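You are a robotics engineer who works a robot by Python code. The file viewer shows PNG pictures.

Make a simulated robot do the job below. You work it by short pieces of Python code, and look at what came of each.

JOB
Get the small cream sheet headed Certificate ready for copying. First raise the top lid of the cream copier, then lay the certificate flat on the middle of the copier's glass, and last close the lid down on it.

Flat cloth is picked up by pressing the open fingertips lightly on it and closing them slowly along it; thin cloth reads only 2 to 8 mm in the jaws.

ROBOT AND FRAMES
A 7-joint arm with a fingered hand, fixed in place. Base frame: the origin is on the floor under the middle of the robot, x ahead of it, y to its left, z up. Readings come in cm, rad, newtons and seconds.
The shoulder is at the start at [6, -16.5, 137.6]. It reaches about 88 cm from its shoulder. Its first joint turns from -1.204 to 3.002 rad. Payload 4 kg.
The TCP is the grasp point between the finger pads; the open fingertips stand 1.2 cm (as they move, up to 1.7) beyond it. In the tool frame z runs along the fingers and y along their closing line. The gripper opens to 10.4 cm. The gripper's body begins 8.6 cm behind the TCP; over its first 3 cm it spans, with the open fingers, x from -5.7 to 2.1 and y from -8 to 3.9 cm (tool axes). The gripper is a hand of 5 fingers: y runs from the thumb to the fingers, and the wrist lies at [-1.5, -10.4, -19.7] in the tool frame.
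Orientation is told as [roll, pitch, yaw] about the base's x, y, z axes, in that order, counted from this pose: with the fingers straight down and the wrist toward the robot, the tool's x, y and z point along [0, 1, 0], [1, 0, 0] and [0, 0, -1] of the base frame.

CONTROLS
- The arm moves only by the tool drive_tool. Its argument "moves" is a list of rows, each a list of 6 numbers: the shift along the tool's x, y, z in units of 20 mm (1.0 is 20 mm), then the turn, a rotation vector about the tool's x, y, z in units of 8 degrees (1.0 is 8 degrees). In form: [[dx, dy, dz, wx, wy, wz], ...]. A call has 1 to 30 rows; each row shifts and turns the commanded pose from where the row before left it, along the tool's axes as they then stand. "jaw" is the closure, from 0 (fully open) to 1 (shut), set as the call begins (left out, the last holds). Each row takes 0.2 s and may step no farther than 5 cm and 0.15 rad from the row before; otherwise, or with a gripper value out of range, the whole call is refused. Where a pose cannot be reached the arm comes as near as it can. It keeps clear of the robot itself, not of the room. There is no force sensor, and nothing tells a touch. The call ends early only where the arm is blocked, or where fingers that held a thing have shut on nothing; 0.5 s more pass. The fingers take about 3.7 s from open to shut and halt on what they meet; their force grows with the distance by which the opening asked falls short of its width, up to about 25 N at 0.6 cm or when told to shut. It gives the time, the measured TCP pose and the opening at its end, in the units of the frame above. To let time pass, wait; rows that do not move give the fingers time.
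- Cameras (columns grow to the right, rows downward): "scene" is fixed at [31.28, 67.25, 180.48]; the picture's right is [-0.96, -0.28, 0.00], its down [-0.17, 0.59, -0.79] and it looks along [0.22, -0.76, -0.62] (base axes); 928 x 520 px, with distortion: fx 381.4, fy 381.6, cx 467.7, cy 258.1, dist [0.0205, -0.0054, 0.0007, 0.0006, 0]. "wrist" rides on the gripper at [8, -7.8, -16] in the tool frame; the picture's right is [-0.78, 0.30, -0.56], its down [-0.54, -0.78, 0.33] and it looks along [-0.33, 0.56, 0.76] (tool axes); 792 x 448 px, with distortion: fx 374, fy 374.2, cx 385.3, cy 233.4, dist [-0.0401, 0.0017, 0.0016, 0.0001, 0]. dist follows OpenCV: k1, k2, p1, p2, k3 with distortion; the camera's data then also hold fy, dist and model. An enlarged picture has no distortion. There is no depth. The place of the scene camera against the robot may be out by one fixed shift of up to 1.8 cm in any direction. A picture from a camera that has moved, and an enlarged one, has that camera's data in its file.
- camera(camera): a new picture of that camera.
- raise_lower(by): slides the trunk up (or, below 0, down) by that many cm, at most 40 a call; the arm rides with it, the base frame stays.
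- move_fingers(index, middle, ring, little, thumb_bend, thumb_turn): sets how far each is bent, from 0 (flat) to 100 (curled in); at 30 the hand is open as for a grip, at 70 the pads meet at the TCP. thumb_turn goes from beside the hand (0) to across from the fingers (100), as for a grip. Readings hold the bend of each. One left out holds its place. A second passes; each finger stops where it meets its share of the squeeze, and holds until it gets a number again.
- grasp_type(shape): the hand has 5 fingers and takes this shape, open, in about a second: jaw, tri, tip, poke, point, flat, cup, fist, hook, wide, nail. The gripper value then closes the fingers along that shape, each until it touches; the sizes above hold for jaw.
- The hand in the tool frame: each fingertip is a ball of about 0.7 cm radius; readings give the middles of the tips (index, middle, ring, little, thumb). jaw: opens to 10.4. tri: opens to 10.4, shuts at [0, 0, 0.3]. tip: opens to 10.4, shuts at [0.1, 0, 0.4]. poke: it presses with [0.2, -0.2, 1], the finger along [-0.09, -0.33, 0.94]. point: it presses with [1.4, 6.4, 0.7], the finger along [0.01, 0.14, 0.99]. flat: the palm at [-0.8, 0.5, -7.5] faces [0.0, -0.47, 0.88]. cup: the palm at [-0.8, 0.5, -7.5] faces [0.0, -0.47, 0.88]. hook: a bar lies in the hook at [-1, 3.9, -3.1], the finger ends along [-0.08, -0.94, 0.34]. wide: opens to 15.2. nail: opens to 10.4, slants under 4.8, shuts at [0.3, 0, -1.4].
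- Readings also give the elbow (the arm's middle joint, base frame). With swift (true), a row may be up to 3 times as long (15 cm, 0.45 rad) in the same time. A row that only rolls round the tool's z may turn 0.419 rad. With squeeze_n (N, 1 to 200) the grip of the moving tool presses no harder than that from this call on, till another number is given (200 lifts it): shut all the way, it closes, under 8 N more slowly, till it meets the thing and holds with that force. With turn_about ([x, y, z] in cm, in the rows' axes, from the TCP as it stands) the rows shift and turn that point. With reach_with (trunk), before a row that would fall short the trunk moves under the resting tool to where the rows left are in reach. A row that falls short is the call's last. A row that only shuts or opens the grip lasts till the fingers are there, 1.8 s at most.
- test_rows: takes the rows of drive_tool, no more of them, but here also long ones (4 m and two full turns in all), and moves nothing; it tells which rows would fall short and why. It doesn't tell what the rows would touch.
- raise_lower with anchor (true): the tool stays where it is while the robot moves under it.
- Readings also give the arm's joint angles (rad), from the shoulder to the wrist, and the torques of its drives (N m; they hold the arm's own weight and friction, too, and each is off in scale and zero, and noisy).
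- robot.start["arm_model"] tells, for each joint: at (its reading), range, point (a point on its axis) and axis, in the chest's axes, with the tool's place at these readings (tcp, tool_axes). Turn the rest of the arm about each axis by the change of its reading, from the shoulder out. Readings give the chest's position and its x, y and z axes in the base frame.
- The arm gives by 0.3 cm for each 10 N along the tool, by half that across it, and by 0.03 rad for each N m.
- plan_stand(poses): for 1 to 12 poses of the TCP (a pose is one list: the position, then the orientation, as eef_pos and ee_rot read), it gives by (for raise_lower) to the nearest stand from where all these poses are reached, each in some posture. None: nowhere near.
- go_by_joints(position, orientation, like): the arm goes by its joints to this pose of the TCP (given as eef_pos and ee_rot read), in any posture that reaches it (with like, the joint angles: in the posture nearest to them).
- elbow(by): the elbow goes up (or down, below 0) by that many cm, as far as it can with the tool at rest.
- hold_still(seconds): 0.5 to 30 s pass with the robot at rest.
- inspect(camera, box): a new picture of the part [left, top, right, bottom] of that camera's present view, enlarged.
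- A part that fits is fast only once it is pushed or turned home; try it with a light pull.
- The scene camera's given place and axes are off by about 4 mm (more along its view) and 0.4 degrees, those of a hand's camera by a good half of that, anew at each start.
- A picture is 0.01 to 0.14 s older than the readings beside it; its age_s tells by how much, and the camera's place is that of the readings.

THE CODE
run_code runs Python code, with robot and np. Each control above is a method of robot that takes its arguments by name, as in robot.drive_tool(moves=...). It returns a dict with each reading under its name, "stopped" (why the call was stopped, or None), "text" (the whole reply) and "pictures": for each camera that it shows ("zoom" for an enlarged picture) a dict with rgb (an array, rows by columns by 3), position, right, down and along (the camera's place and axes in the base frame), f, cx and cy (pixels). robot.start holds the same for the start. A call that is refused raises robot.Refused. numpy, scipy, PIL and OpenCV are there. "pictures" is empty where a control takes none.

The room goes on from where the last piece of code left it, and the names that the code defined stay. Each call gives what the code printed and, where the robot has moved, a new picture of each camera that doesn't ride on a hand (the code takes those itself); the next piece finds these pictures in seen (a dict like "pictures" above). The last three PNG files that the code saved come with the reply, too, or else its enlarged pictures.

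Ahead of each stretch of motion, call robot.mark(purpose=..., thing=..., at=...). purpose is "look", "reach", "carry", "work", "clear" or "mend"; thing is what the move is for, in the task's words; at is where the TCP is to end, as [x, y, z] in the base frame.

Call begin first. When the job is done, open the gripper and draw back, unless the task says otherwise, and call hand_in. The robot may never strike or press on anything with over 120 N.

Request:
begin()

```text
The code runs in /workdir/runs/start0.
clock: 0.0
eef_pos: [39.62, -27.58, 154.77]
ee_rot: [0.002, 0.0, -0.002]
finger_gap: 10.37
shape: jaw
bend: [30.0, 30.0, 30.0, 30.0, 30.0, 97.0]
fingertips: [[0.66, 5.82, 0.39], [-1.07, 5.91, 0.4], [-2.79, 5.96, -0.07], [-4.29, 5.76, -1.89], [-0.1, -5.87, 0.23]]
joint angles: [0.063, 2.171, 0.726, 1.758, 2.061, -1.529, 0.55]
joint torques: [4.69, 10.94, 5.1, -5.86, -0.36, 0.76, -0.04]
elbow: [6.29, -43.73, 158.06]
trunk travel left (down, up): [-87.1, 3.9]
chest position: [0.12, -0.48, 137.55]
chest axes: [[1.0, -0.0002, -0.001], [0.0002, 1.0, 0.0033], [0.001, -0.0033, 1.0]]
at 0 s; pictures: scene
```

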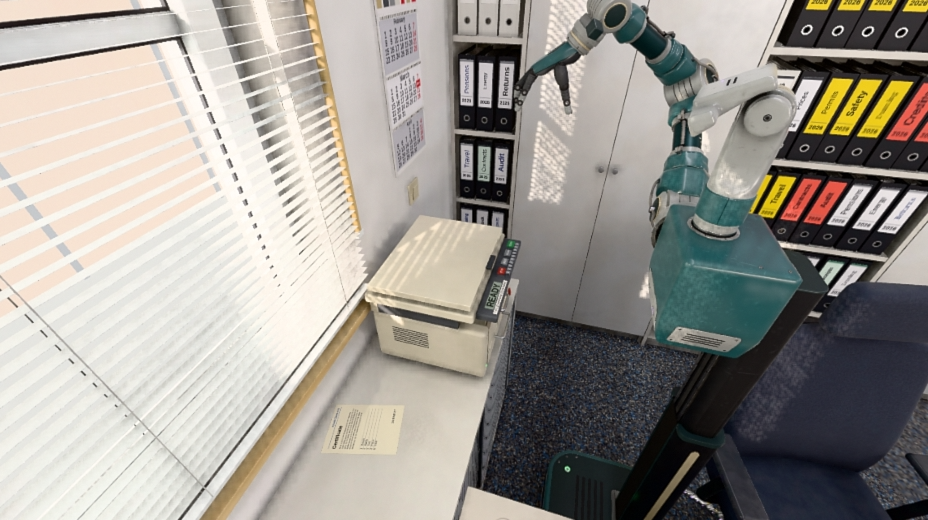

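```python
import json
print({k:v for k,v in robot.start.items() if k not in('pictures','text')})
from PIL import Image
import cv2
def save(p,name):
    Image.fromarray(np.asarray(p['rgb']).astype(np.uint8)).save(name)
r=robot.inspect(camera='scene',box=[350,200,550,390]); z1=r['pictures']['zoom']; save(z1,'z1.png'); print({k:v for k,v in z1.items() if k!='rgb'}, z1['rgb'].shape)
r=robot.inspect(camera='scene',box=[300,380,500,500]); z2=r['pictures']['zoom']; save(z2,'z2.png'); print({k:v for k,v in z2.items() if k!='rgb'}, z2['rgb'].shape)
r=robot.camera(camera='wrist'); w0=r['pictures']['wrist']; save(w0,'w0.png'); print({k:v for k,v in w0.items() if k!='rgb'})
```

```text
{'stopped': None, 'clock': 0.0, 'eef_pos': [39.62, -27.58, 154.77], 'ee_rot': [0.002, 0.0, -0.002], 'finger_gap': 10.37, 'shape': 'jaw', 'bend': [30.0, 30.0, 30.0, 30.0, 30.0, 97.0], 'fingertips': [[0.66, 5.82, 0.39], [-1.07, 5.91, 0.4], [-2.79, 5.96, -0.07], [-4.29, 5.76, -1.89], [-0.1, -5.87, 0.23]], 'joint angles': [0.063, 2.171, 0.726, 1.758, 2.061, -1.529, 0.55], 'joint torques': [4.69, 10.94, 5.1, -5.86, -0.36, 0.76, -0.04], 'elbow': [6.29, -43.73, 158.06], 'trunk travel left (down, up)': [-87.1, 3.9], 'chest position': [0.12, -0.48, 137.55], 'chest axes': [[1.0, -0.0002, -0.001], [0.0002, 1.0, 0.0033], [0.001, -0.0033, 1.0]], 'arm_model': {'at': [0.06283, 2.17102, 0.72536, 1.7579, 2.06071, -1.52821, 0.54908], 'range': [[-1.15192, 2.96706], [-0.40143, 2.56563], [-2.56563, 2.56563], [0.03491, 2.51327], [-2.86234, 2.86234], [-2.00713, 2.00713], [-3.00197, 3.00197]], 'point': [[5.86, -9.04, 0.03], [5.86, -16.04, 0.05], [5.49, -24.44, 5.83], [6.05, -43.28, 20.49], [13.48, -39.4, 26.71], [28.84, -28.02, 37.1], [32.16, -28.04, 32.71]], 'axis': [[0.0, -1.0, 0.0033], [-0.998, -0.0002, -0.0639], [-0.0361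, -0.8233, 0.5664], [-0.7015, 0.4245, 0.5724], [0.706, 0.5233, 0.4771], [0.4156, -0.8517, 0.3191], [0.6029, -0.0047, -0.7978]], 'slides': [False, False, False, False, False, False, False], 'tcp': [39.31, -26.63, 17.38], 'tool_axes': [[0.0009, 1.0, -0.0051], [1.0, -0.0009, 0.0013], [0.0013, -0.0051, -1.0]]}}
{'position': array([ 31.28,  67.25, 180.48]), 'right': array([-0.9606, -0.2781,  0.    ]), 'down': array([-0.1712,  0.5915, -0.7879]), 'along': array([ 0.2191, -0.7569, -0.6157]), 'f': 1043.6, 'cx': 512.3, 'cy': 158.7, 'age_s': 0.04} (518, 928, 3)
{'position': array([ 31.28,  67.25, 180.48]), 'right': array([-0.9606, -0.2781,  0.    ]), 'down': array([-0.1712,  0.5915, -0.7879]), 'along': array([ 0.2191, -0.7569, -0.6157]), 'f': 1666.6, 'cx': 758.1, 'cy': -529.1, 'age_s': 0.04} (518, 928, 3)
{'position': array([ 32.02, -19.58, 170.73]), 'right': array([ 0.2947, -0.7774,  0.5557]), 'down': array([-0.7778, -0.533 , -0.3333]), 'along': array([ 0.5553, -0.334 , -0.7616]), 'f': 374.0, 'cx': 385.3, 'cy': 233.4, 'fy': 374.2, 'dist': array([-0.0401,  0.0017,  0.0016,  0.0001,  0.    ]), 'model': 'radial', 'age_s': 0.036}
at 0 s; pictures: z1.png, z2.png, w0.png
```

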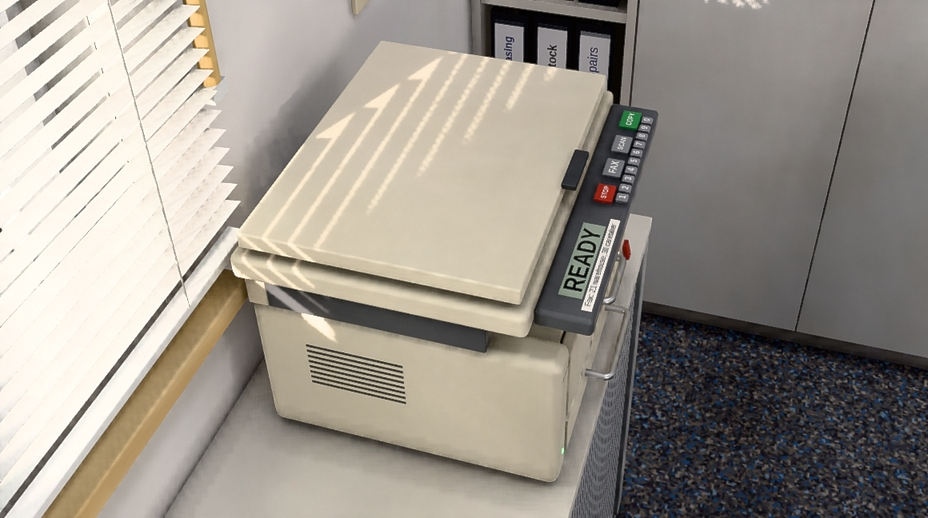

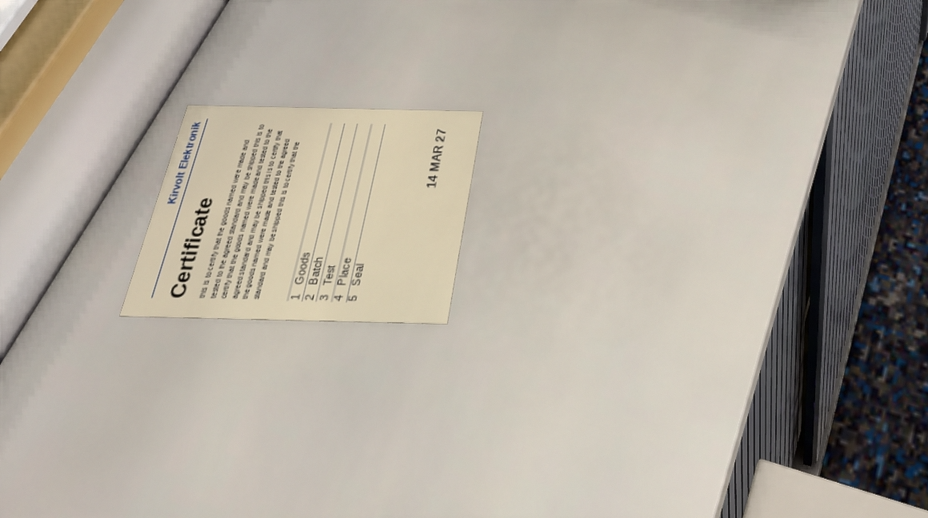

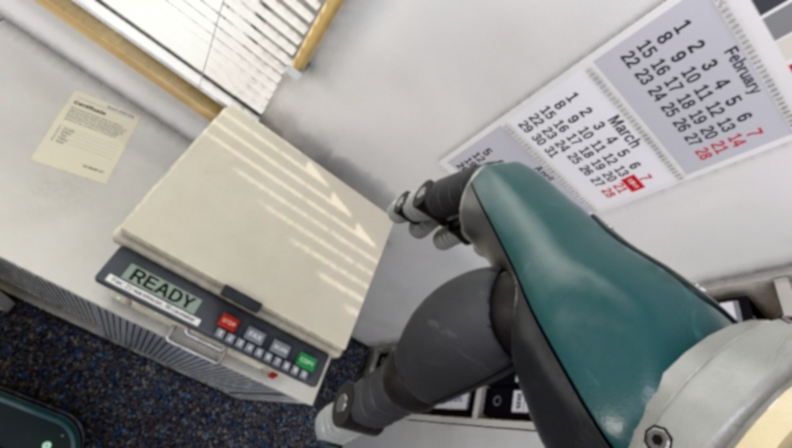

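```python
def insp(cam,box,name):
    r=robot.inspect(camera=cam,box=box); z=r['pictures']['zoom']; save(z,name); print(name,{k:v for k,v in z.items() if k!='rgb'}, z['rgb'].shape); return z
wa=insp('wrist',[10,70,210,200],'wa.png')
wb=insp('wrist',[80,200,380,400],'wb.png')
sa=insp('scene',[455,235,535,330],'sa.png')
```

```text
wa.png {'position': array([ 32.02, -19.58, 170.73]), 'right': array([ 0.2947, -0.7774,  0.5557]), 'down': array([-0.7778, -0.533 , -0.3333]), 'along': array([ 0.5553, -0.334 , -0.7616]), 'f': 1200.5, 'cx': 1315.7, 'cy': 555.7, 'age_s': 0.036} (447, 792, 3)
wb.png {'position': array([ 32.02, -19.58, 170.73]), 'right': array([ 0.2947, -0.7774,  0.5557]), 'down': array([-0.7778, -0.533 , -0.3333]), 'along': array([ 0.5553, -0.334 , -0.7616]), 'f': 809.1, 'cx': 743.7, 'cy': 75.1, 'age_s': 0.036} (447, 792, 3)
sa.png {'position': array([ 31.28,  67.25, 180.48]), 'right': array([-0.9606, -0.2781,  0.    ]), 'down': array([-0.1712,  0.5915, -0.7879]), 'along': array([ 0.2191, -0.7569, -0.6157]), 'f': 2084.6, 'cx': 314.9, 'cy': 126.0, 'age_s': 0.04} (518, 928, 3)
at 0 s; pictures: wa.png, wb.png, sa.png
```

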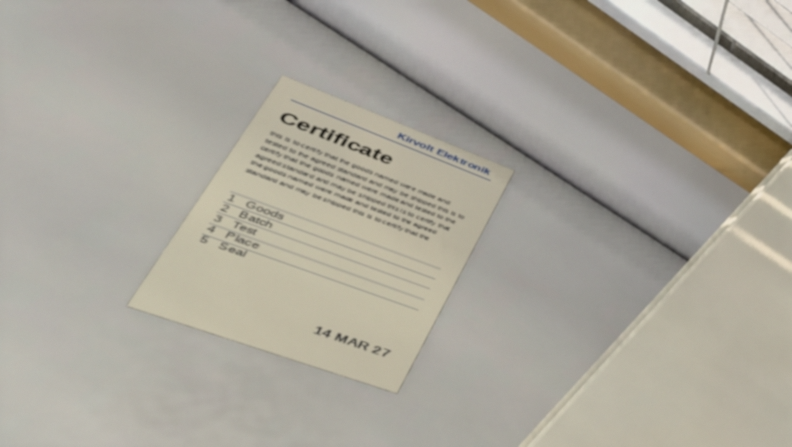

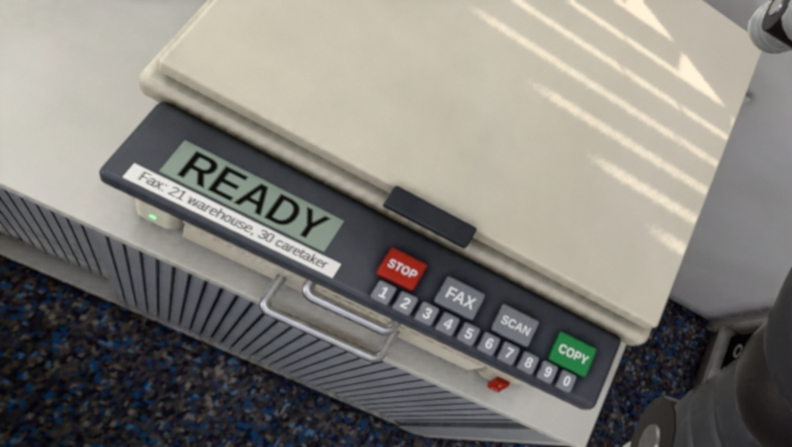

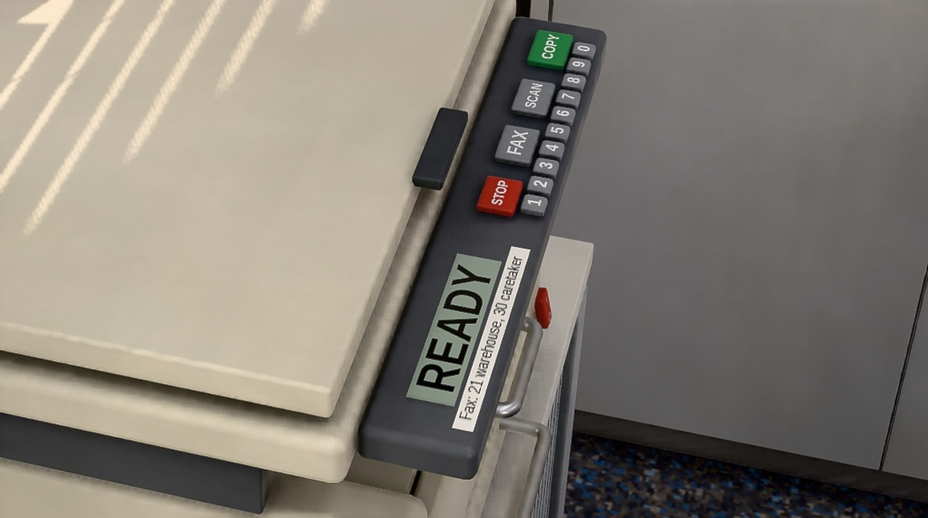

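```python
np.set_printoptions(precision=2,suppress=True)
def ray(p,uv):
    u,v=uv
    if 'dist' in p:
        K=np.array([[p['f'],0,p['cx']],[0,p.get('fy',p['f']),p['cy']],[0,0,1]])
        x,y=cv2.undistortPoints(np.array([[[u,v]]],float),K,np.array(p['dist'],float))[0,0]
    else:
        x=(u-p['cx'])/p['f']; y=(v-p['cy'])/p['f']
    d=np.array(p['along'])+x*np.array(p['right'])+y*np.array(p['down'])
    return np.array(p['position'],float),d/np.linalg.norm(d)
def tri(*obs):
    A=np.zeros((3,3));b=np.zeros(3);R=[]
    for p,uv in obs:
        o,d=ray(p,uv);M=np.eye(3)-np.outer(d,d);A+=M;b+=M@o;R.append((o,M))
    X=np.linalg.solve(A,b)
    return X,[round(float(np.linalg.norm(M@(X-o))),2) for o,M in R]
def onz(p,uv,z):
    o,d=ray(p,uv);return o+d*(z-o[2])/d[2]
def onplane(p,uv,ax,val):
    o,d=ray(p,uv);return o+d*(val-o[ax])/d[ax]
def proj(p,X):
    d=np.array(X,float)-p['position'];z=d@p['along'];x=d@p['right']/z;y=d@p['down']/z
    if 'dist' in p:
        k1,k2,p1,p2,k3=p['dist'];r2=x*x+y*y;s=1+k1*r2+k2*r2*r2
        x,y=x*s+2*p1*x*y+p2*(r2+2*x*x),y*s+p1*(r2+2*y*y)+2*p2*x*y
    return np.array([p['cx']+p['f']*x,p['cy']+p.get('fy',p['f'])*y])
pts={
'paper TL':((z2,(120,316)),(wa,(283,75))),
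'paper TR':((z2,(188,105)),(wa,(513,170))),
'paper BR':((z2,(482,112)),(wa,(398,393))),
'paper BL':((z2,(447,324)),(wa,(128,305))),
'STOP':((sa,(500,194)),(wb,(402,269))),
'COPY':((sa,(551,48)),(wb,(573,353))),
'FAX':((sa,(518,142)),(wb,(461,298))),
'disp1':((sa,(407,397)),(wb,(185,141))),
'disp2':((sa,(457,254)),(wb,(344,221))),
'lab1':((sa,(474,431)),(wb,(123,177))),
'lab2':((sa,(530,249)),(wb,(333,278))),
'tab back left':((sa,(413,178)),(wb,(396,185))),
'tab back right':((sa,(442,108)),(wb,(477,228))),
'tab front left':((sa,(441,182)),(wb,(385,203))),
'tab front right':((sa,(468,112)),(wb,(467,245))),
'lid FL':((sa,(331,391)),(wb,(160,62))),
'lid FR':((z1,(606,75)),(wb,(657,323))),
'lid BL':((z1,(238,233)),(w0,(226,107))),
'lid BR':((z1,(381,41)),(w0,(394,219))),
}
P={}
for k,o in pts.items():
    X,e=tri(*o);P[k]=X;print(k,X,e)
```

```text
paper TL [85.97 29.43 71.53] [0.92, 0.92]
paper TR [89.85 14.91 71.35] [0.93, 0.93]
paper BR [69.31  9.46 70.93] [0.74, 0.74]
paper BL [65.33 24.07 71.38] [0.74, 0.74]
STOP [ 47.69 -28.31 100.16] [0.35, 0.35]
COPY [ 47.81 -44.85  99.5 ] [0.4, 0.4]
FAX [ 47.71 -33.67 100.07] [0.36, 0.36]
disp1 [ 48.9  -10.02 100.43] [0.4, 0.4]
disp2 [ 49.02 -22.54  99.95] [0.38, 0.38]
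lab1 [ 44.85  -8.44 100.55] [0.36, 0.36]
lab2 [ 44.95 -24.16  99.91] [0.3, 0.3]
tab back left [ 52.25 -24.19 103.7 ] [0.46, 0.46]
tab back right [ 52.27 -31.44 103.5 ] [0.49, 0.49]
tab front left [ 50.59 -24.2  103.76] [0.46, 0.46]
tab front right [ 50.65 -31.37 103.58] [0.49, 0.49]
lid FL [ 52.05  -6.   103.95] [0.45, 0.45]
lid FR [ 52.54 -50.08 102.5 ] [0.55, 0.55]
lid BL [ 83.76  -5.78 104.21] [0.27, 0.27]
lid BR [ 85.26 -49.72 103.03] [0.97, 0.97]
at 0 s; pictures: none, as the robot has not moved
```

```python
from scipy.spatial.transform import Rotation as Rot
R0=np.array([[0,1,0],[1,0,0],[0,0,-1.]]).T
def Rof(rpy): return Rot.from_euler('xyz',rpy).as_matrix()@R0
def rpyof(R): return Rot.from_matrix(R@R0.T).as_euler('xyz')
st=robot.start
Rt=Rof(st['ee_rot']);pt=np.array(st['eef_pos'])
sh=insp('scene',[490,20,640,125],'sh.png')
im=np.array(sh['rgb']).astype(np.uint8).copy()
for t in st['fingertips']:
    uv=proj(sh,pt+Rt@np.array(t));print(uv);cv2.circle(im,tuple(int(round(a)) for a in uv),2,(255,0,0),-1)
Image.fromarray(im).save('sh.png')
sb=insp('scene',[465,250,515,280],'sb.png')
sc=insp('scene',[350,265,430,325],'sc.png')
```

```text
sh.png {'position': array([ 31.28,  67.25, 180.48]), 'right': array([-0.96, -0.28,  0.  ]), 'down': array([-0.17,  0.59, -0.79]), 'along': array([ 0.22, -0.76, -0.62]), 'f': 1896.9, 'cx': -16.7, 'cy': 1176.4, 'age_s': 0.04} (518, 928, 3)
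[247.28 388.57]
[251.66 378.81]
[257.56 359.14]
[270.17 312.18]
[499.07 400.76]
sb.png {'position': array([ 31.28,  67.25, 180.48]), 'right': array([-0.96, -0.28,  0.  ]), 'down': array([-0.17,  0.59, -0.79]), 'along': array([ 0.22, -0.76, -0.62]), 'f': 6032.5, 'cx': 111.3, 'cy': 150.3, 'age_s': 0.04} (518, 928, 3)
sc.png {'position': array([ 31.28,  67.25, 180.48]), 'right': array([-0.96, -0.28,  0.  ]), 'down': array([-0.17,  0.59, -0.79]), 'along': array([ 0.22, -0.76, -0.62]), 'f': 3301.6, 'cx': 1135.7, 'cy': -59.6, 'age_s': 0.04} (518, 928, 3)
at 0 s; pictures: sh.png, sb.png, sc.png
```

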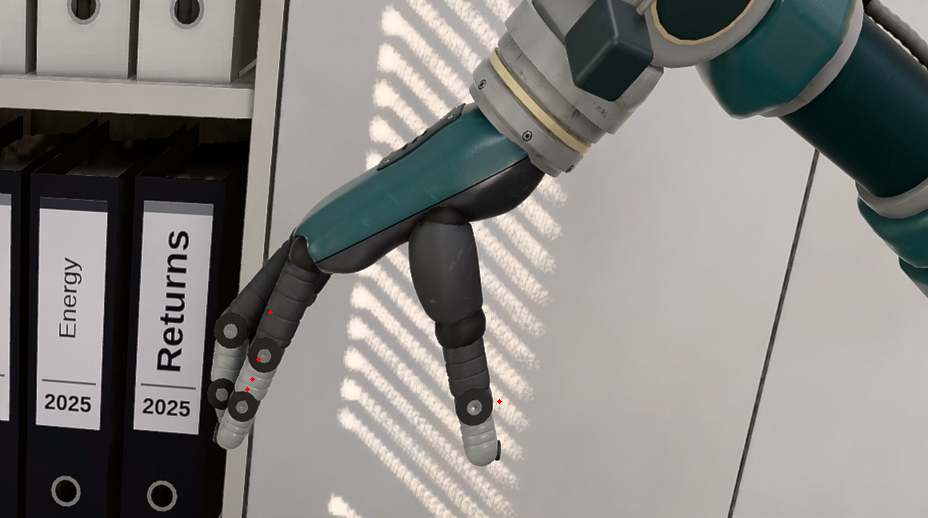

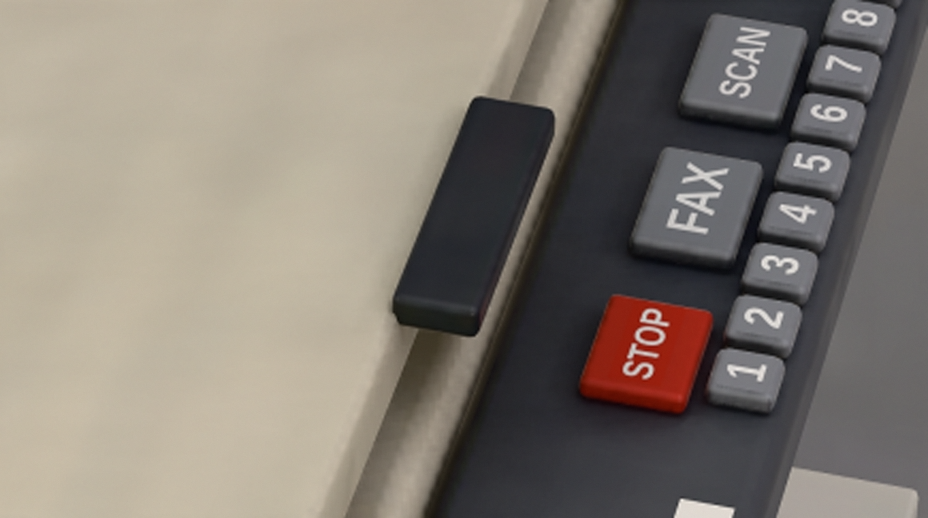

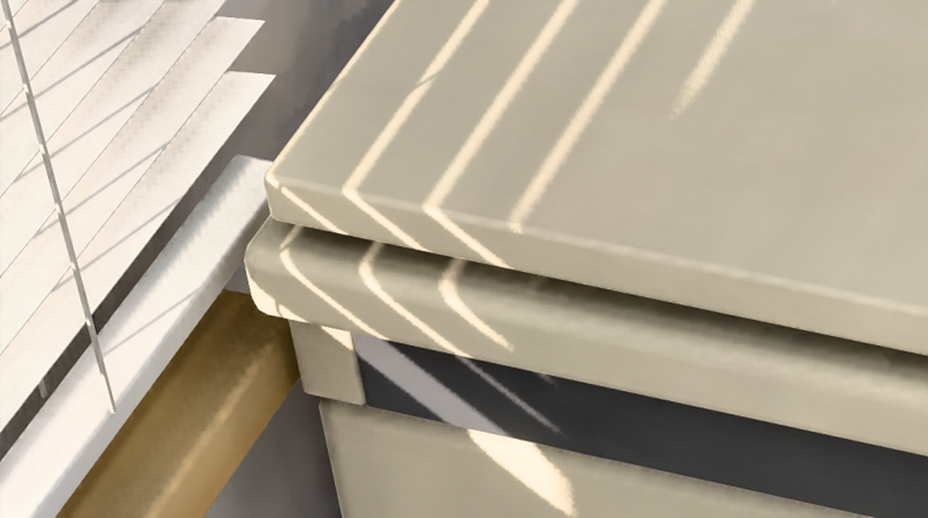

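```python
def overlay(p,pts,name,col=(255,0,0),lines=None):
    im=np.array(p['rgb']).astype(np.uint8).copy()
    for X in pts:
        uv=proj(p,X)
        if np.all(np.abs(uv)<5000): cv2.circle(im,tuple(int(round(a)) for a in uv),2,col,-1)
    for A,B in (lines or []):
        a=proj(p,A);b=proj(p,B);cv2.line(im,tuple(int(round(x)) for x in a),tuple(int(round(x)) for x in b),(0,200,0),1)
    Image.fromarray(im).save(name)
tips=[pt+Rt@np.array(t) for t in st['fingertips']]
wi=insp('wrist',[340,170,470,250],'wi.png');overlay(wi,tips,'wi.png');print([proj(wi,t) for t in tips])
wt=insp('wrist',[280,365,410,448],'wt.png');overlay(wt,tips,'wt.png');print(proj(wt,tips[4]))
wc=insp('wrist',[190,265,310,340],'wc.png')
```

```text
wi.png {'position': array([ 32.02, -19.58, 170.73]), 'right': array([ 0.29, -0.78,  0.56]), 'down': array([-0.78, -0.53, -0.33]), 'along': array([ 0.56, -0.33, -0.76]), 'f': 2085.5, 'cx': 285.4, 'cy': 354.5, 'age_s': 0.036} (447, 792, 3)
[array([339.95, 254.51]), array([462.06, 335.21]), array([604.75, 400.52]), array([817.63, 435.72]), array([  -1.45, 1444.9 ])]
wt.png {'position': array([ 32.02, -19.58, 170.73]), 'right': array([ 0.29, -0.78,  0.56]), 'down': array([-0.78, -0.53, -0.33]), 'along': array([ 0.56, -0.33, -0.76]), 'f': 1957.9, 'cx': 610.3, 'cy': -691.0, 'age_s': 0.036} (447, 792, 3)
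[341.   332.68]
wc.png {'position': array([ 32.02, -19.58, 170.73]), 'right': array([ 0.29, -0.78,  0.56]), 'down': array([-0.78, -0.53, -0.33]), 'along': array([ 0.56, -0.33, -0.76]), 'f': 2196.5, 'cx': 1198.5, 'cy': -185.8, 'age_s': 0.036} (447, 792, 3)
at 0 s; pictures: wi.png, wt.png, wc.png
```

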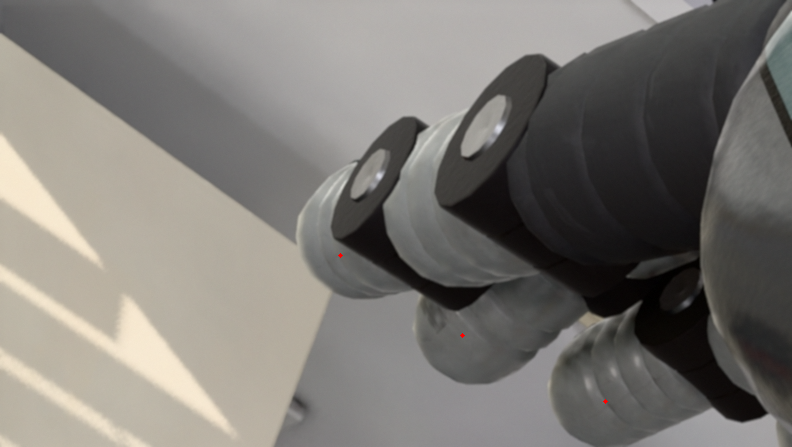

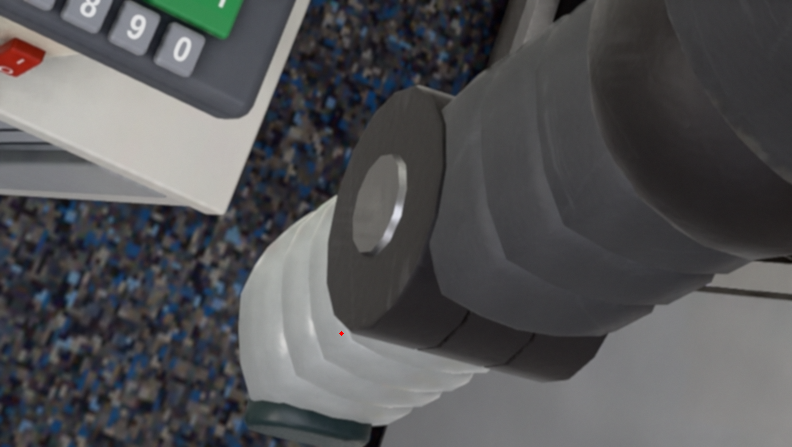

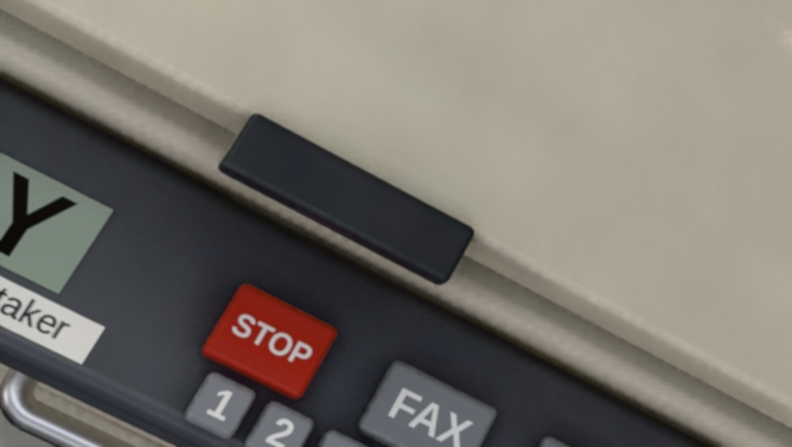

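```python
from scipy.optimize import least_squares
def corr(p,c):
    # c: shift (camera axes, cm) and rotation (camera axes, deg)
    q=dict(p);M=np.array([p['right'],p['down'],p['along']],float).T
    q['position']=np.array(p['position'],float)+M@c[:3]
    M2=M@Rot.from_rotvec(np.radians(c[3:6])).as_matrix()
    q['right'],q['down'],q['along']=M2.T
    return q
def is_scene(p): return np.linalg.norm(np.array(p['position'])-[31.28,67.25,180.48])<0.1
pts['tab back left']=((sb,(393,300)),(wc,(255,113)))
pts['tab back right']=((sb,(473,96)),(wc,(475,230)))
pts['tab front left']=((sb,(479,312)),(wc,(219,163)))
pts['tab front right']=((sb,(555,109)),(wc,(444,282)))
pts['STOP']=((sb,(647,348)),(wc,(271,340)))
pts.pop('lid BR',None)
known=[(sh,(231,437),tips[0],3),(sh,(482,450),tips[4],3),(wi,(364,232),tips[0],10),(wi,(478,322),tips[1],10),(wi,(612,386),tips[2],10),(wt,(330,315),tips[4],12)]
groups=[['paper TL','paper TR','paper BR','paper BL'],['STOP','COPY','FAX'],['disp1','disp2','lab1','lab2'],['tab back left','tab back right','tab front left','tab front right'],['lid FL','lid FR','lid BL']]
def BA(pts,known,groups,verbose=True,a5=True):
    names=list(pts)
    X0=np.array([tri(*pts[k])[0] for k in names])
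    def res(v):
        cs,cw=v[:6],v[6:12];X=dict(zip(names,v[12:].reshape(-1,3)));r=[]
        r+=list(cs[:3]/1.1)+list(cs[3:]/0.3)+list(cw[:3]/0.2)+list(cw[3:]/0.3)
        cache={}
        def C(p):
            if id(p) not in cache: cache[id(p)]=corr(p,cs if is_scene(p) else cw)
            return cache[id(p)]
        for k in names:
            for p,uv in pts[k]:
                s=max(1.0,p['f']/1200)*(3 if k.startswith('lid') else 1)
                r+=list((proj(C(p),X[k])-uv)/s)
        for p,uv,Y,s in known: r+=list((proj(C(p),Y)-uv)/s)
        for g in groups:
            z=np.array([X[k][2] for k in g]);r+=list((z-z.mean())/0.04)
        if a5:
            for a,b,L in(('TL','TR',14.8),('BL','BR',14.8),('TL','BL',21),('TR','BR',21)):
                r.append((np.linalg.norm(X['paper '+a]-X['paper '+b])-L)/0.08)
        return np.array(r)
    s=least_squares(res,np.r_[np.zeros(12),X0.ravel()])
    X=dict(zip(names,s.x[12:].reshape(-1,3)))
    if verbose:
        print('cost',s.cost,'scene',s.x[:6],'wrist',s.x[6:12])
        cov=np.linalg.inv(s.jac.T@s.jac);sd=np.sqrt(np.diag(cov))[12:].reshape(-1,3)
        for k,d in zip(names,sd):print(k,X[k],d)
    return s.x[:6],s.x[6:12],X
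cs,cw,P=BA(pts,known,groups,a5=False)
print([np.linalg.norm(P['paper '+a]-P['paper '+b]) for a,b in(('TL','TR'),('BL','BR'),('TL','BL'),('TR','BR'))])
cs,cw,P=BA(pts,known,groups)
```

```text
cost 9.84516910902878 scene [ 0.56 -1.57 -0.41  0.32  0.04  0.07] wrist [-0.01  0.08  0.08 -0.27 -0.26 -0.32]
paper TL [84.65 28.31 73.55] [0.64 0.54 0.97]
paper TR [88.38 14.02 73.56] [0.66 0.45 0.97]
paper BR [68.08  8.59 73.54] [0.46 0.4  0.96]
paper BL [64.3  22.95 73.55] [0.45 0.49 0.97]
STOP [ 46.78 -27.98 103.36] [0.21 0.25 0.56]
COPY [ 46.8  -43.52 103.36] [0.22 0.35 0.56]
FAX [ 46.77 -33.09 103.36] [0.21 0.28 0.56]
disp1 [ 48.05 -10.48 103.01] [0.23 0.24 0.55]
disp2 [ 48.09 -22.48 103.  ] [0.22 0.24 0.55]
lab1 [ 44.12  -8.97 103.02] [0.21 0.24 0.55]
lab2 [ 44.13 -24.04 103.01] [0.2  0.24 0.55]
tab back left [ 51.21 -24.06 106.72] [0.22 0.22 0.51]
tab back right [ 51.22 -30.95 106.73] [0.22 0.25 0.51]
tab front left [ 49.53 -23.98 106.74] [0.21 0.22 0.51]
tab front right [ 49.51 -30.9  106.73] [0.21 0.25 0.51]
lid FL [ 51.14  -6.59 106.38] [0.29 0.28 0.59]
lid FR [ 51.34 -48.38 106.39] [0.33 0.49 0.59]
lid BL [ 82.63  -6.35 106.39] [0.62 0.45 0.59]
[np.float64(14.767301793150777), np.float64(14.847279681071935), np.float64(21.044579584984152), np.float64(21.01662379009827)]
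cost 10.020040698156016 scene [ 0.57 -1.58 -0.33  0.33  0.04  0.07] wrist [-0.01  0.08  0.08 -0.26 -0.26 -0.32]
paper TL [84.58 28.28 73.65] [0.33 0.38 0.38]
paper TR [88.33 13.99 73.66] [0.32 0.38 0.37]
paper BR [68.04  8.58 73.64] [0.29 0.35 0.37]
paper BL [64.27 22.91 73.65] [0.31 0.36 0.37]
STOP [ 46.76 -27.97 103.42] [0.17 0.23 0.23]
COPY [ 46.79 -43.5  103.42] [0.18 0.27 0.23]
FAX [ 46.76 -33.07 103.42] [0.17 0.24 0.23]
disp1 [ 48.04 -10.48 103.06] [0.18 0.23 0.21]
disp2 [ 48.07 -22.47 103.06] [0.17 0.23 0.21]
lab1 [ 44.11  -8.97 103.07] [0.18 0.23 0.21]
lab2 [ 44.12 -24.03 103.06] [0.17 0.23 0.21]
tab back left [ 51.2  -24.05 106.77] [0.16 0.21 0.21]
tab back right [ 51.21 -30.94 106.78] [0.16 0.22 0.21]
tab front left [ 49.52 -23.97 106.79] [0.16 0.21 0.21]
tab front right [ 49.5  -30.88 106.78] [0.16 0.22 0.21]
lid FL [ 51.13  -6.59 106.44] [0.24 0.28 0.34]
lid FR [ 51.32 -48.36 106.44] [0.28 0.41 0.34]
lid BL [ 82.58  -6.36 106.44] [0.43 0.45 0.34]
at 0 s; pictures: none, as the robot has not moved
```

```python
S=lambda p:corr(p,cs)
W=lambda p:corr(p,cw)
print('tab left end', [onplane(S(sb),uv,1,-24.0) for uv in[(393,300),(479,312),(397,322),(477,336)]])
# lid left face y=-6.5
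for yy in(-6.45,):
    print('lid left face front', [onplane(S(sa),uv,1,yy) for uv in[(331,391),(330,417)]])
    print('lid left face back', [onplane(S(sc),uv,1,yy) for uv in[(266,176),(272,217)]])
print('body left face', [onplane(S(sa),uv,1,-5.5) for uv in[(350,448),(342,482)]],[onplane(S(sc),uv,1,-5.5) for uv in[(245,258),(255,308)]])
print('panel', [onz(S(sa),uv,103.0) for uv in[(360,437),(478,455),(606,33),(515,17)]])
print('panel w', [onz(W(wb),uv,103.0) for uv in[(162,101),(99,171),(592,408),(622,338)]])
print('body w', [onz(W(wb),uv,103.5) for uv in[(137,88),(645,346)]])
print('desk edge',[onz(S(z2),uv,73.62) for uv in[(860,0),(716,515)]],[onz(W(wb),uv,73.62) for uv in[(0,183),(120,245)]])
print('desk back',[onz(S(z2),uv,73.62) for uv in[(228,0),(0,360)]],[onz(W(wa),uv,73.62) for uv in[(290,0),(688,258)]])
print('lid front edge near tab',[onz(W(wc),uv,106.45) for uv in[(100,55),(235,122),(480,240),(700,360)]])
sd=insp('scene',[300,0,470,240],'sd.png')
wd=insp('wrist',[170,0,400,140],'wd.png')
se=insp('scene',[400,340,620,520],'se.png')
```

```text
tab left end [array([ 51.22, -24.  , 106.77]), array([ 49.48, -24.  , 106.86]), array([ 51.13, -24.  , 106.23]), array([ 49.5 , -24.  , 106.24])]
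lid left face front [array([ 51.11,  -6.45, 106.55]), array([ 51.15,  -6.45, 104.66])]
lid left face back [array([ 82.9 ,  -6.45, 106.6 ]), array([ 83.01,  -6.45, 104.68])]
body left face [array([ 49.82,  -5.5 , 103.73]), array([ 50.22,  -5.5 , 101.07])] [array([ 83.77,  -5.5 , 103.4 ]), array([ 83.82,  -5.5 , 101.  ])]
panel [array([ 49.7 ,  -7.06, 103.  ]), array([ 43.54,  -7.51, 103.  ]), array([ 43.64, -46.7 , 103.  ]), array([ 49.77, -46.86, 103.  ])]
panel w [array([ 49.78,  -7.68, 103.  ]), array([ 43.82,  -7.6 , 103.  ]), array([ 43.68, -47.12, 103.  ]), array([ 49.84, -47.28, 103.  ])]
body w [array([ 49.65,  -6.04, 103.5 ]), array([ 50.01, -49.39, 103.5 ])]
desk edge [array([44.37, -7.8 , 73.62]), array([44.42, 28.7 , 73.62])] [array([44.46,  3.08, 73.62]), array([43.88, -7.9 , 73.62])]
desk back [array([90.15,  5.38, 73.62]), array([90.31, 32.75, 73.62])] [array([90.25, 31.91, 73.62]), array([90.33,  0.83, 73.62])]
lid front edge near tab [array([ 50.7 , -19.86, 106.45]), array([ 50.81, -23.76, 106.45]), array([ 51.11, -31.27, 106.45]), array([ 51.04, -38.78, 106.45])]
sd.png {'position': array([ 31.28,  67.25, 180.48]), 'right': array([-0.96, -0.28,  0.  ]), 'down': array([-0.17,  0.59, -0.79]), 'along': array([ 0.22, -0.76, -0.62]), 'f': 830.2, 'cx': 643.4, 'cy': 557.6, 'age_s': 0.04} (518, 928, 3)
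wd.png {'position': array([ 32.02, -19.58, 170.73]), 'right': array([ 0.29, -0.78,  0.56]), 'down': array([-0.78, -0.53, -0.33]), 'along': array([ 0.56, -0.33, -0.76]), 'f': 1131.7, 'cx': 709.8, 'cy': 730.5, 'age_s': 0.036} (447, 792, 3)
se.png {'position': array([ 31.28,  67.25, 180.48]), 'right': array([-0.96, -0.28,  0.  ]), 'down': array([-0.17,  0.59, -0.79]), 'along': array([ 0.22, -0.76, -0.62]), 'f': 1112.6, 'cx': 341.4, 'cy': -237.6, 'age_s': 0.04} (518, 928, 3)
at 0 s; pictures: sd.png, wd.png, se.png
```

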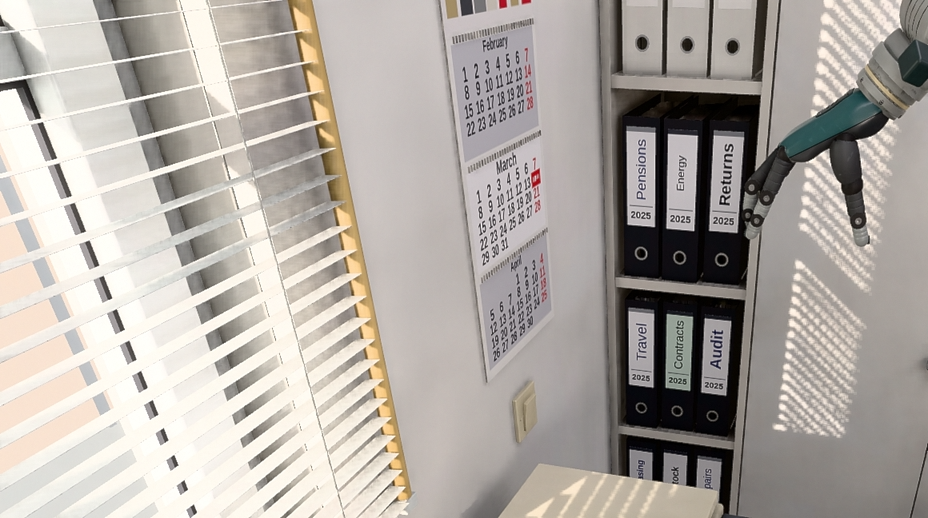

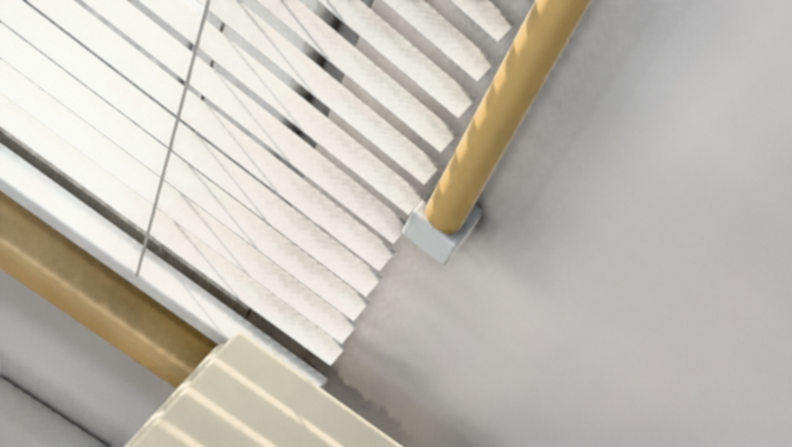

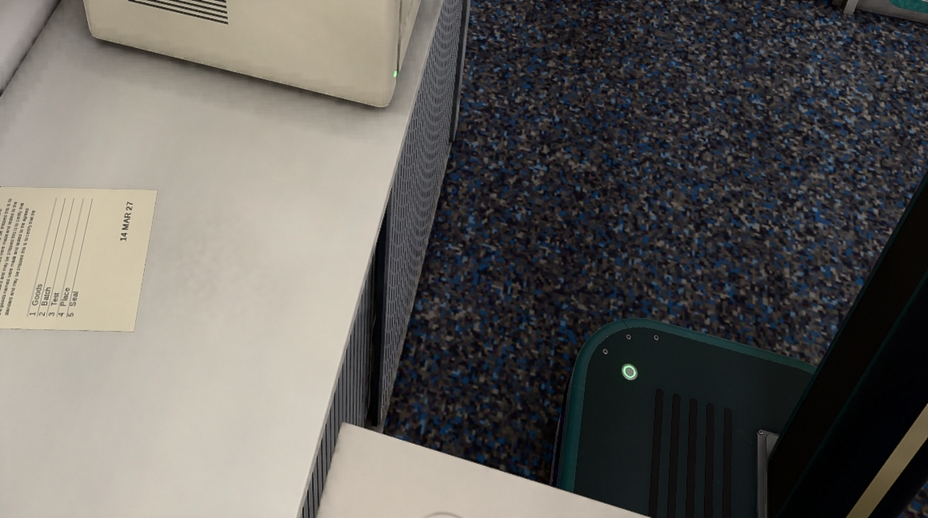

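```python
from scipy.spatial.transform import Slerp
from scipy.interpolate import CubicSpline
def Rth(th,yaw=0,roll=0):
    return Rot.from_euler('xyz',np.radians([roll,-th,yaw])).as_matrix()@R0
cmd={'p':pt.copy(),'R':Rt.copy()}
last={'r':st}
def rows_for(poses,p=None,R=None):
    p=cmd['p'] if p is None else p;R=cmd['R'] if R is None else R;rows=[]
    for q,Q in poses:
        rows.append([float(a) for a in np.r_[R.T@(np.array(q)-p)/2,np.degrees(Rot.from_matrix(R.T@Q).as_rotvec())/8]]);p,R=np.array(q),Q
    return rows
def ease(n,a=0.25):
    t=np.linspace(0,1,400);v=np.minimum(1,np.minimum(t,1-t)/a+0.08);s=np.cumsum(v);s=(s-s[0])/(s[-1]-s[0])
    return np.interp(np.arange(1,n+1)/n,t,s)
def bez(ctrl,Ra,Rb,n,rs=(0,1)):
    from math import comb
    ctrl=np.array(ctrl,float);k=len(ctrl)-1;t=np.linspace(0,1,300)
    C=sum(comb(k,i)*((1-t)**(k-i)*t**i)[:,None]*ctrl[i] for i in range(k+1))
    L=np.r_[0,np.cumsum(np.linalg.norm(np.diff(C,axis=0),axis=1))];L=L/L[-1] if L[-1]>1e-6 else t
    sl=Slerp([0,1],Rot.from_matrix([Ra,Rb]));out=[]
    for s in ease(n):
        out.append((np.array([np.interp(s,L,C[:,i]) for i in range(3)]),sl(np.clip((s-rs[0])/(rs[1]-rs[0]),0,1)).as_matrix()))
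    return out
def show(r):
    last['r']=r
    print({k:r[k] for k in('stopped','clock','eef_pos','ee_rot','finger_gap','bend','fingertips','joint angles','joint torques','elbow','chest position') if k in r})
    print('cmd',cmd['p'],np.round(rpyof(cmd['R']),3).tolist(),'err',np.array(r['eef_pos'])-cmd['p'])
def stat(rows):
    a=np.array(rows);return len(a),round(2*np.linalg.norm(a[:,:3],axis=1).max(),2),round(np.radians(8)*np.linalg.norm(a[:,3:],axis=1).max(),3)
def go(poses,**kw):
    rows=rows_for(poses);print('rows',stat(rows))
    r=robot.drive_tool(moves=rows,**kw)
    cmd['p'],cmd['R']=np.array(poses[-1][0],float),poses[-1][1]
    show(r)
    if r['stopped']: print(r['text'])
    return r
def test(poses,p=None,R=None):
    r=robot.test_rows(moves=rows_for(poses,p,R));print(r['text']);return r
def tipsW(r=None):
    r=r or last['r'];return np.array(r['eef_pos'])+np.array(r['fingertips'])@Rof(r['ee_rot']).T
thumb_t=np.array([0,-2.1,0.4])
H=np.array([82.5,-26.3,105.6])
def lidpt(al,X0,H):
    return H+Rot.from_euler('y',np.radians(al)).as_matrix()@(np.array(X0)-H)
R1=Rth(45);pre=np.array([45.5,-26.3,106.8])-R1@thumb_t
path1=bez([cmd['p'],[39.5,-27,125],pre+[-4,0,4],pre],cmd['R'],R1,16,rs=(0,0.9))
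print(stat(rows_for(path1)))
arc=[]
for al in np.linspace(0,90,10):
    Q=Rth(45-25*al/90);arc.append((lidpt(al,[50,-26.3,105.3],H)-Q@thumb_t,Q))
r=test(path1+arc);print({k:v for k,v in r.items() if k!='text'})
for ps in ([[76,18,74.7,0,0,0.26]],[[76,18,74.7,0,-0.2,0.3]],[[72,17,74.7,0,0,0.26]],[[72,17,74.7,0,0,0.26],[62,-27.5,106,0,0,0]]):
    print(robot.plan_stand(poses=ps)['text'])
```

```text
(16, np.float64(3.76), np.float64(0.069))
would fall short: row 8, 9, 10, 11, 12, 13, 14, 15, 16, 17, 18 (row 8: joint 4 at its end (1 is at the shoulder); short by 3.8 cm and 0.07 rad; another posture of the arm reaches the last pose; with reach_with the robot looks for a place from which the rows are in reach)
fingertips at the last pose, as now bent (base frame): [[89.5, -25.6, 140.9], [89.6, -27.3, 140.9], [89.5, -29.0, 141.3], [88.6, -30.5, 143.0], [78.4, -26.2, 137.0]]
{'stopped': None, 'would fall short': 'row 8, 9, 10, 11, 12, 13, 14, 15, 16, 17, 18 (row 8: joint 4 at its end (1 is at the shoulder); short by 3.8 cm and 0.07 rad; another posture of the arm reaches the last pose; with reach_with the robot looks for a place from which the rows are in reach)', 'fingertips at the last pose, as now bent (base frame)': [[89.5, -25.6, 140.9], [89.6, -27.3, 140.9], [89.5, -29.0, 141.3], [88.6, -30.5, 143.0], [78.4, -26.2, 137.0]], 'pictures': {}}
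by: None
by: None
by: None
by: None
at 0 s; pictures: scene
```

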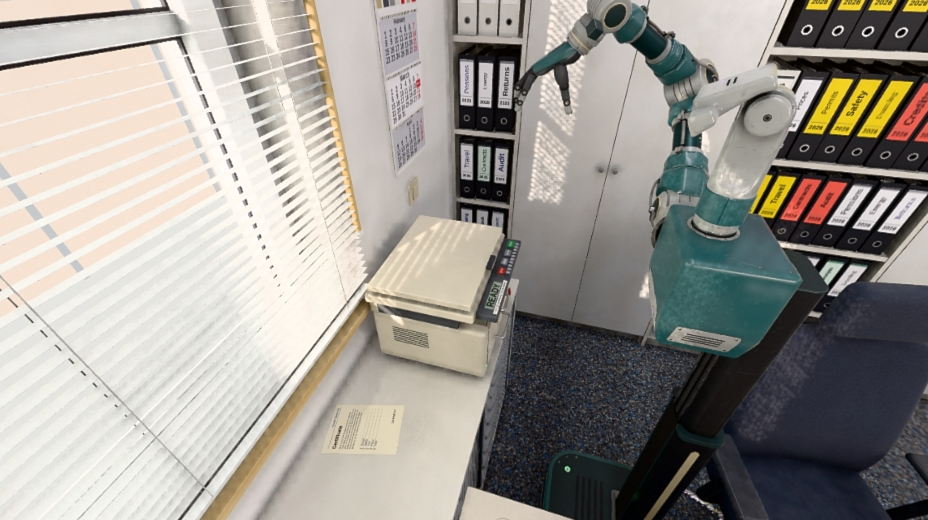

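```python
for x,y in((66.5,16),(69,16.5),(72,17),(76,18)):
    out=[]
    for th in(0,10,20,30,45):
        for yaw in(15,35):
            t=robot.plan_stand(poses=[[x,y,74.7,0,-np.radians(th),np.radians(yaw)]])
            out.append((th,yaw,t['by']))
    print(x,y,out)
path1=bez([cmd['p'],[53,-27.5,143],[50,-27,122],pre+[-1.5,0,5],pre],cmd['R'],R1,16,rs=(0,0.95))
print(np.array([p for p,_ in path1]))
r=test(path1+arc)
```

```text
66.5 16 [(0, 15, -40.0), (0, 35, -40.0), (10, 15, -40.0), (10, 35, -40.0), (20, 15, -40.0), (20, 35, -40.0), (30, 15, -40.0), (30, 35, -40.0), (45, 15, -40.0), (45, 35, -40.0)]
69 16.5 [(0, 15, -40.0), (0, 35, -40.0), (10, 15, -40.0), (10, 35, -40.0), (20, 15, -40.0), (20, 35, -40.0), (30, 15, -50.0), (30, 35, -50.0), (45, 15, -40.0), (45, 35, -40.0)]
72 17 [(0, 15, None), (0, 35, None), (10, 15, -40.0), (10, 35, -40.0), (20, 15, -40.0), (20, 35, -40.0), (30, 15, -50.0), (30, 35, -50.0), (45, 15, -50.0), (45, 35, -50.0)]
76 18 [(0, 15, None), (0, 35, None), (10, 15, None), (10, 35, None), (20, 15, -40.0), (20, 35, -40.0), (30, 15, -50.0), (30, 35, -50.0), (45, 15, -50.0), (45, 35, -50.0)]
[[ 40.22 -27.58 154.22]
 [ 41.48 -27.56 152.95]
 [ 43.21 -27.54 150.81]
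 [ 45.15 -27.49 147.7 ]
 [ 46.72 -27.43 144.15]
 [ 47.83 -27.35 140.44]
 [ 48.52 -27.26 136.62]
 [ 48.84 -27.15 132.76]
 [ 48.85 -27.03 128.88]
 [ 48.57 -26.89 125.01]
 [ 48.07 -26.75 121.16]
 [ 47.41 -26.59 117.34]
 [ 46.76 -26.45 113.76]
 [ 46.46 -26.35 111.07]
 [ 46.53 -26.31 109.32]
 [ 46.7  -26.3  108.57]]
every row is in reach
fingertips at the last pose, as now bent (base frame): [[89.5, -25.6, 141.0], [89.6, -27.3, 140.9], [89.4, -29.0, 141.3], [88.6, -30.5, 143.0], [78.4, -26.2, 137.1]]
at 0 s; pictures: scene
```

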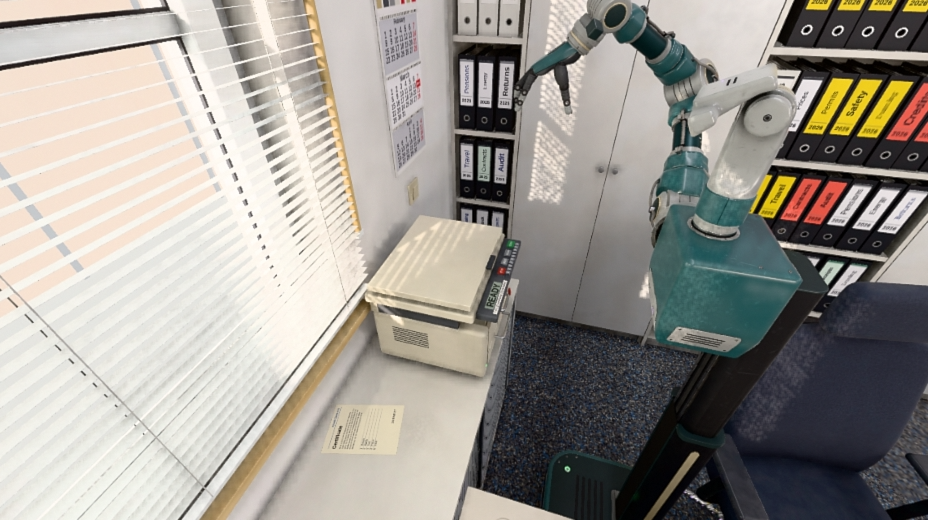

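```python
robot.mark(purpose='reach',thing='top lid of the copier',at=[float(a) for a in pre])
r=go(path1,jaw=0.72)
print(tipsW())
w1=robot.camera(camera='wrist')['pictures']['wrist'];overlay(W(w1),list(tipsW())+list(P.values()),'w1.png')
s1=insp('scene',[465,215,575,295],'s1.png');overlay(S(s1),list(tipsW()),'s1.png')
```

```text
rows (16, np.float64(3.88), np.float64(0.066))
{'stopped': None, 'clock': 4.3, 'eef_pos': [46.64, -26.2, 108.66], 'ee_rot': [-0.005, -0.784, 0.003], 'finger_gap': 3.01, 'bend': [59.0, 59.0, 59.0, 59.0, 58.0, 100.0], 'fingertips': [[0.62, 2.05, 0.35], [-1.05, 2.18, 0.38], [-2.73, 2.23, 0.05], [-4.3, 2.39, -1.23], [-0.02, -2.15, 0.26]], 'joint angles': [-0.501, 0.654, 0.084, 2.276, -0.33, -0.44, 0.939], 'joint torques': [1.98, 7.69, 4.2, 6.09, -0.32, 0.65, -0.1], 'elbow': [-5.14, -37.25, 113.31], 'chest position': [0.02, -0.32, 137.76]}
cmd [ 46.7  -26.3  108.57] [0.0, -0.785, 0.0] err [-0.06  0.1   0.09]
[[ 48.34 -25.58 109.86]
 [ 48.45 -27.25 109.93]
 [ 48.25 -28.93 110.21]
 [ 47.46 -30.49 111.23]
 [ 45.3  -26.23 106.96]]
s1.png {'position': array([ 31.28,  67.25, 180.48]), 'right': array([-0.96, -0.28,  0.  ]), 'down': array([-0.17,  0.59, -0.79]), 'along': array([ 0.22, -0.76, -0.62]), 'f': 2472.8, 'cx': 125.5, 'cy': 279.0, 'age_s': 0.036} (518, 928, 3)
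at 4 s; pictures: scene, w1.png, s1.png
```

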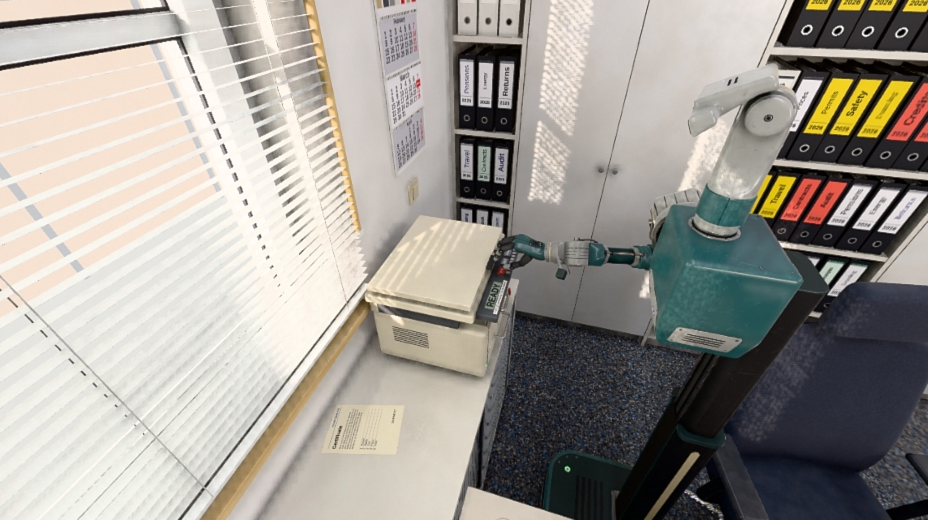

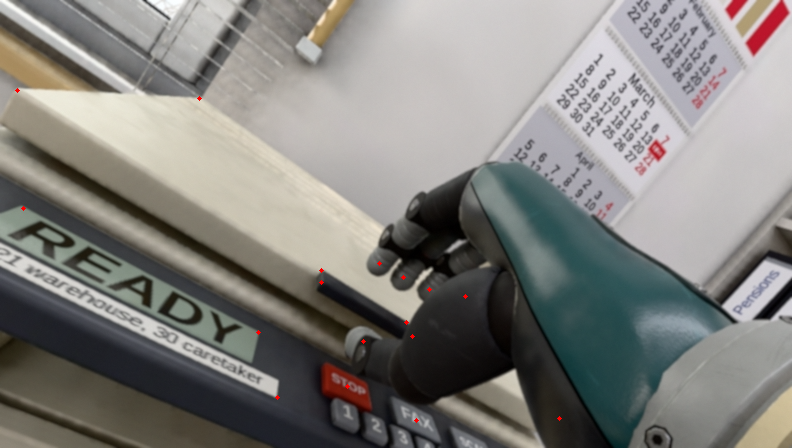

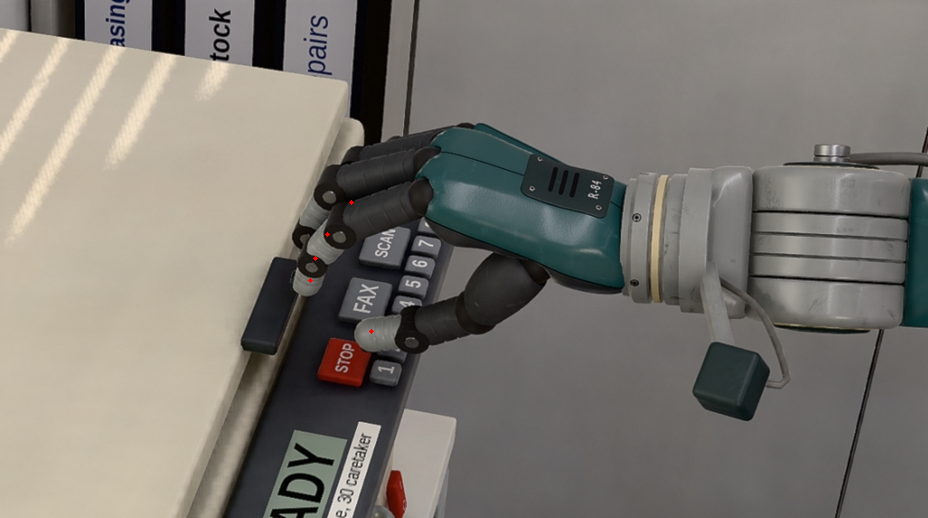

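```python
w1a=insp('wrist',[285,245,455,400],'w1a.png');overlay(W(w1a),list(tipsW())+list(P.values()),'w1a.png')
w1b=insp('wrist',[0,10,340,230],'w1b.png')
s1a=insp('scene',[478,240,528,278],'s1a.png');overlay(S(s1a),list(tipsW()),'s1a.png')
T1=tipsW()
for k in('tab back left','tab front left','tab front right','STOP'):print(k,proj(W(w1a),P[k]))
print([proj(W(w1a),t) for t in T1],[proj(S(s1a),t) for t in T1])
```

```text
w1a.png {'position': array([ 29.93, -18.17, 114.45]), 'right': array([-0.18, -0.77,  0.61]), 'down': array([-0.31, -0.54, -0.78]), 'along': array([ 0.93, -0.33, -0.15]), 'f': 1069.8, 'cx': 440.2, 'cy': -33.3, 'age_s': 0.032} (447, 792, 3)
w1b.png {'position': array([ 29.93, -18.17, 114.45]), 'right': array([-0.18, -0.77,  0.61]), 'down': array([-0.31, -0.54, -0.78]), 'along': array([ 0.93, -0.33, -0.15]), 'f': 709.2, 'cx': 828.6, 'cy': 453.5, 'age_s': 0.032} (447, 792, 3)
s1a.png {'position': array([ 31.28,  67.25, 180.48]), 'right': array([-0.96, -0.28,  0.  ]), 'down': array([-0.17,  0.59, -0.79]), 'along': array([ 0.22, -0.76, -0.62]), 'f': 5198.2, 'cx': -17.0, 'cy': 246.9, 'age_s': 0.036} (518, 928, 3)
tab back left [257.46  72.71]
tab front left [256.05 104.93]
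tab front right [516.87 261.91]
STOP [328.85 405.28]
[array([422.5 ,  51.59]), array([490.58,  90.32]), array([565.49, 126.58]), array([669.18, 144.94]), array([377.23, 274.04])] [array([370.15, 249.61]), array([381.56, 203.28]), array([406.39, 153.02]), array([456.5 ,  84.43]), array([499.92, 355.2 ])]
at 4 s; pictures: w1a.png, w1b.png, s1a.png
```

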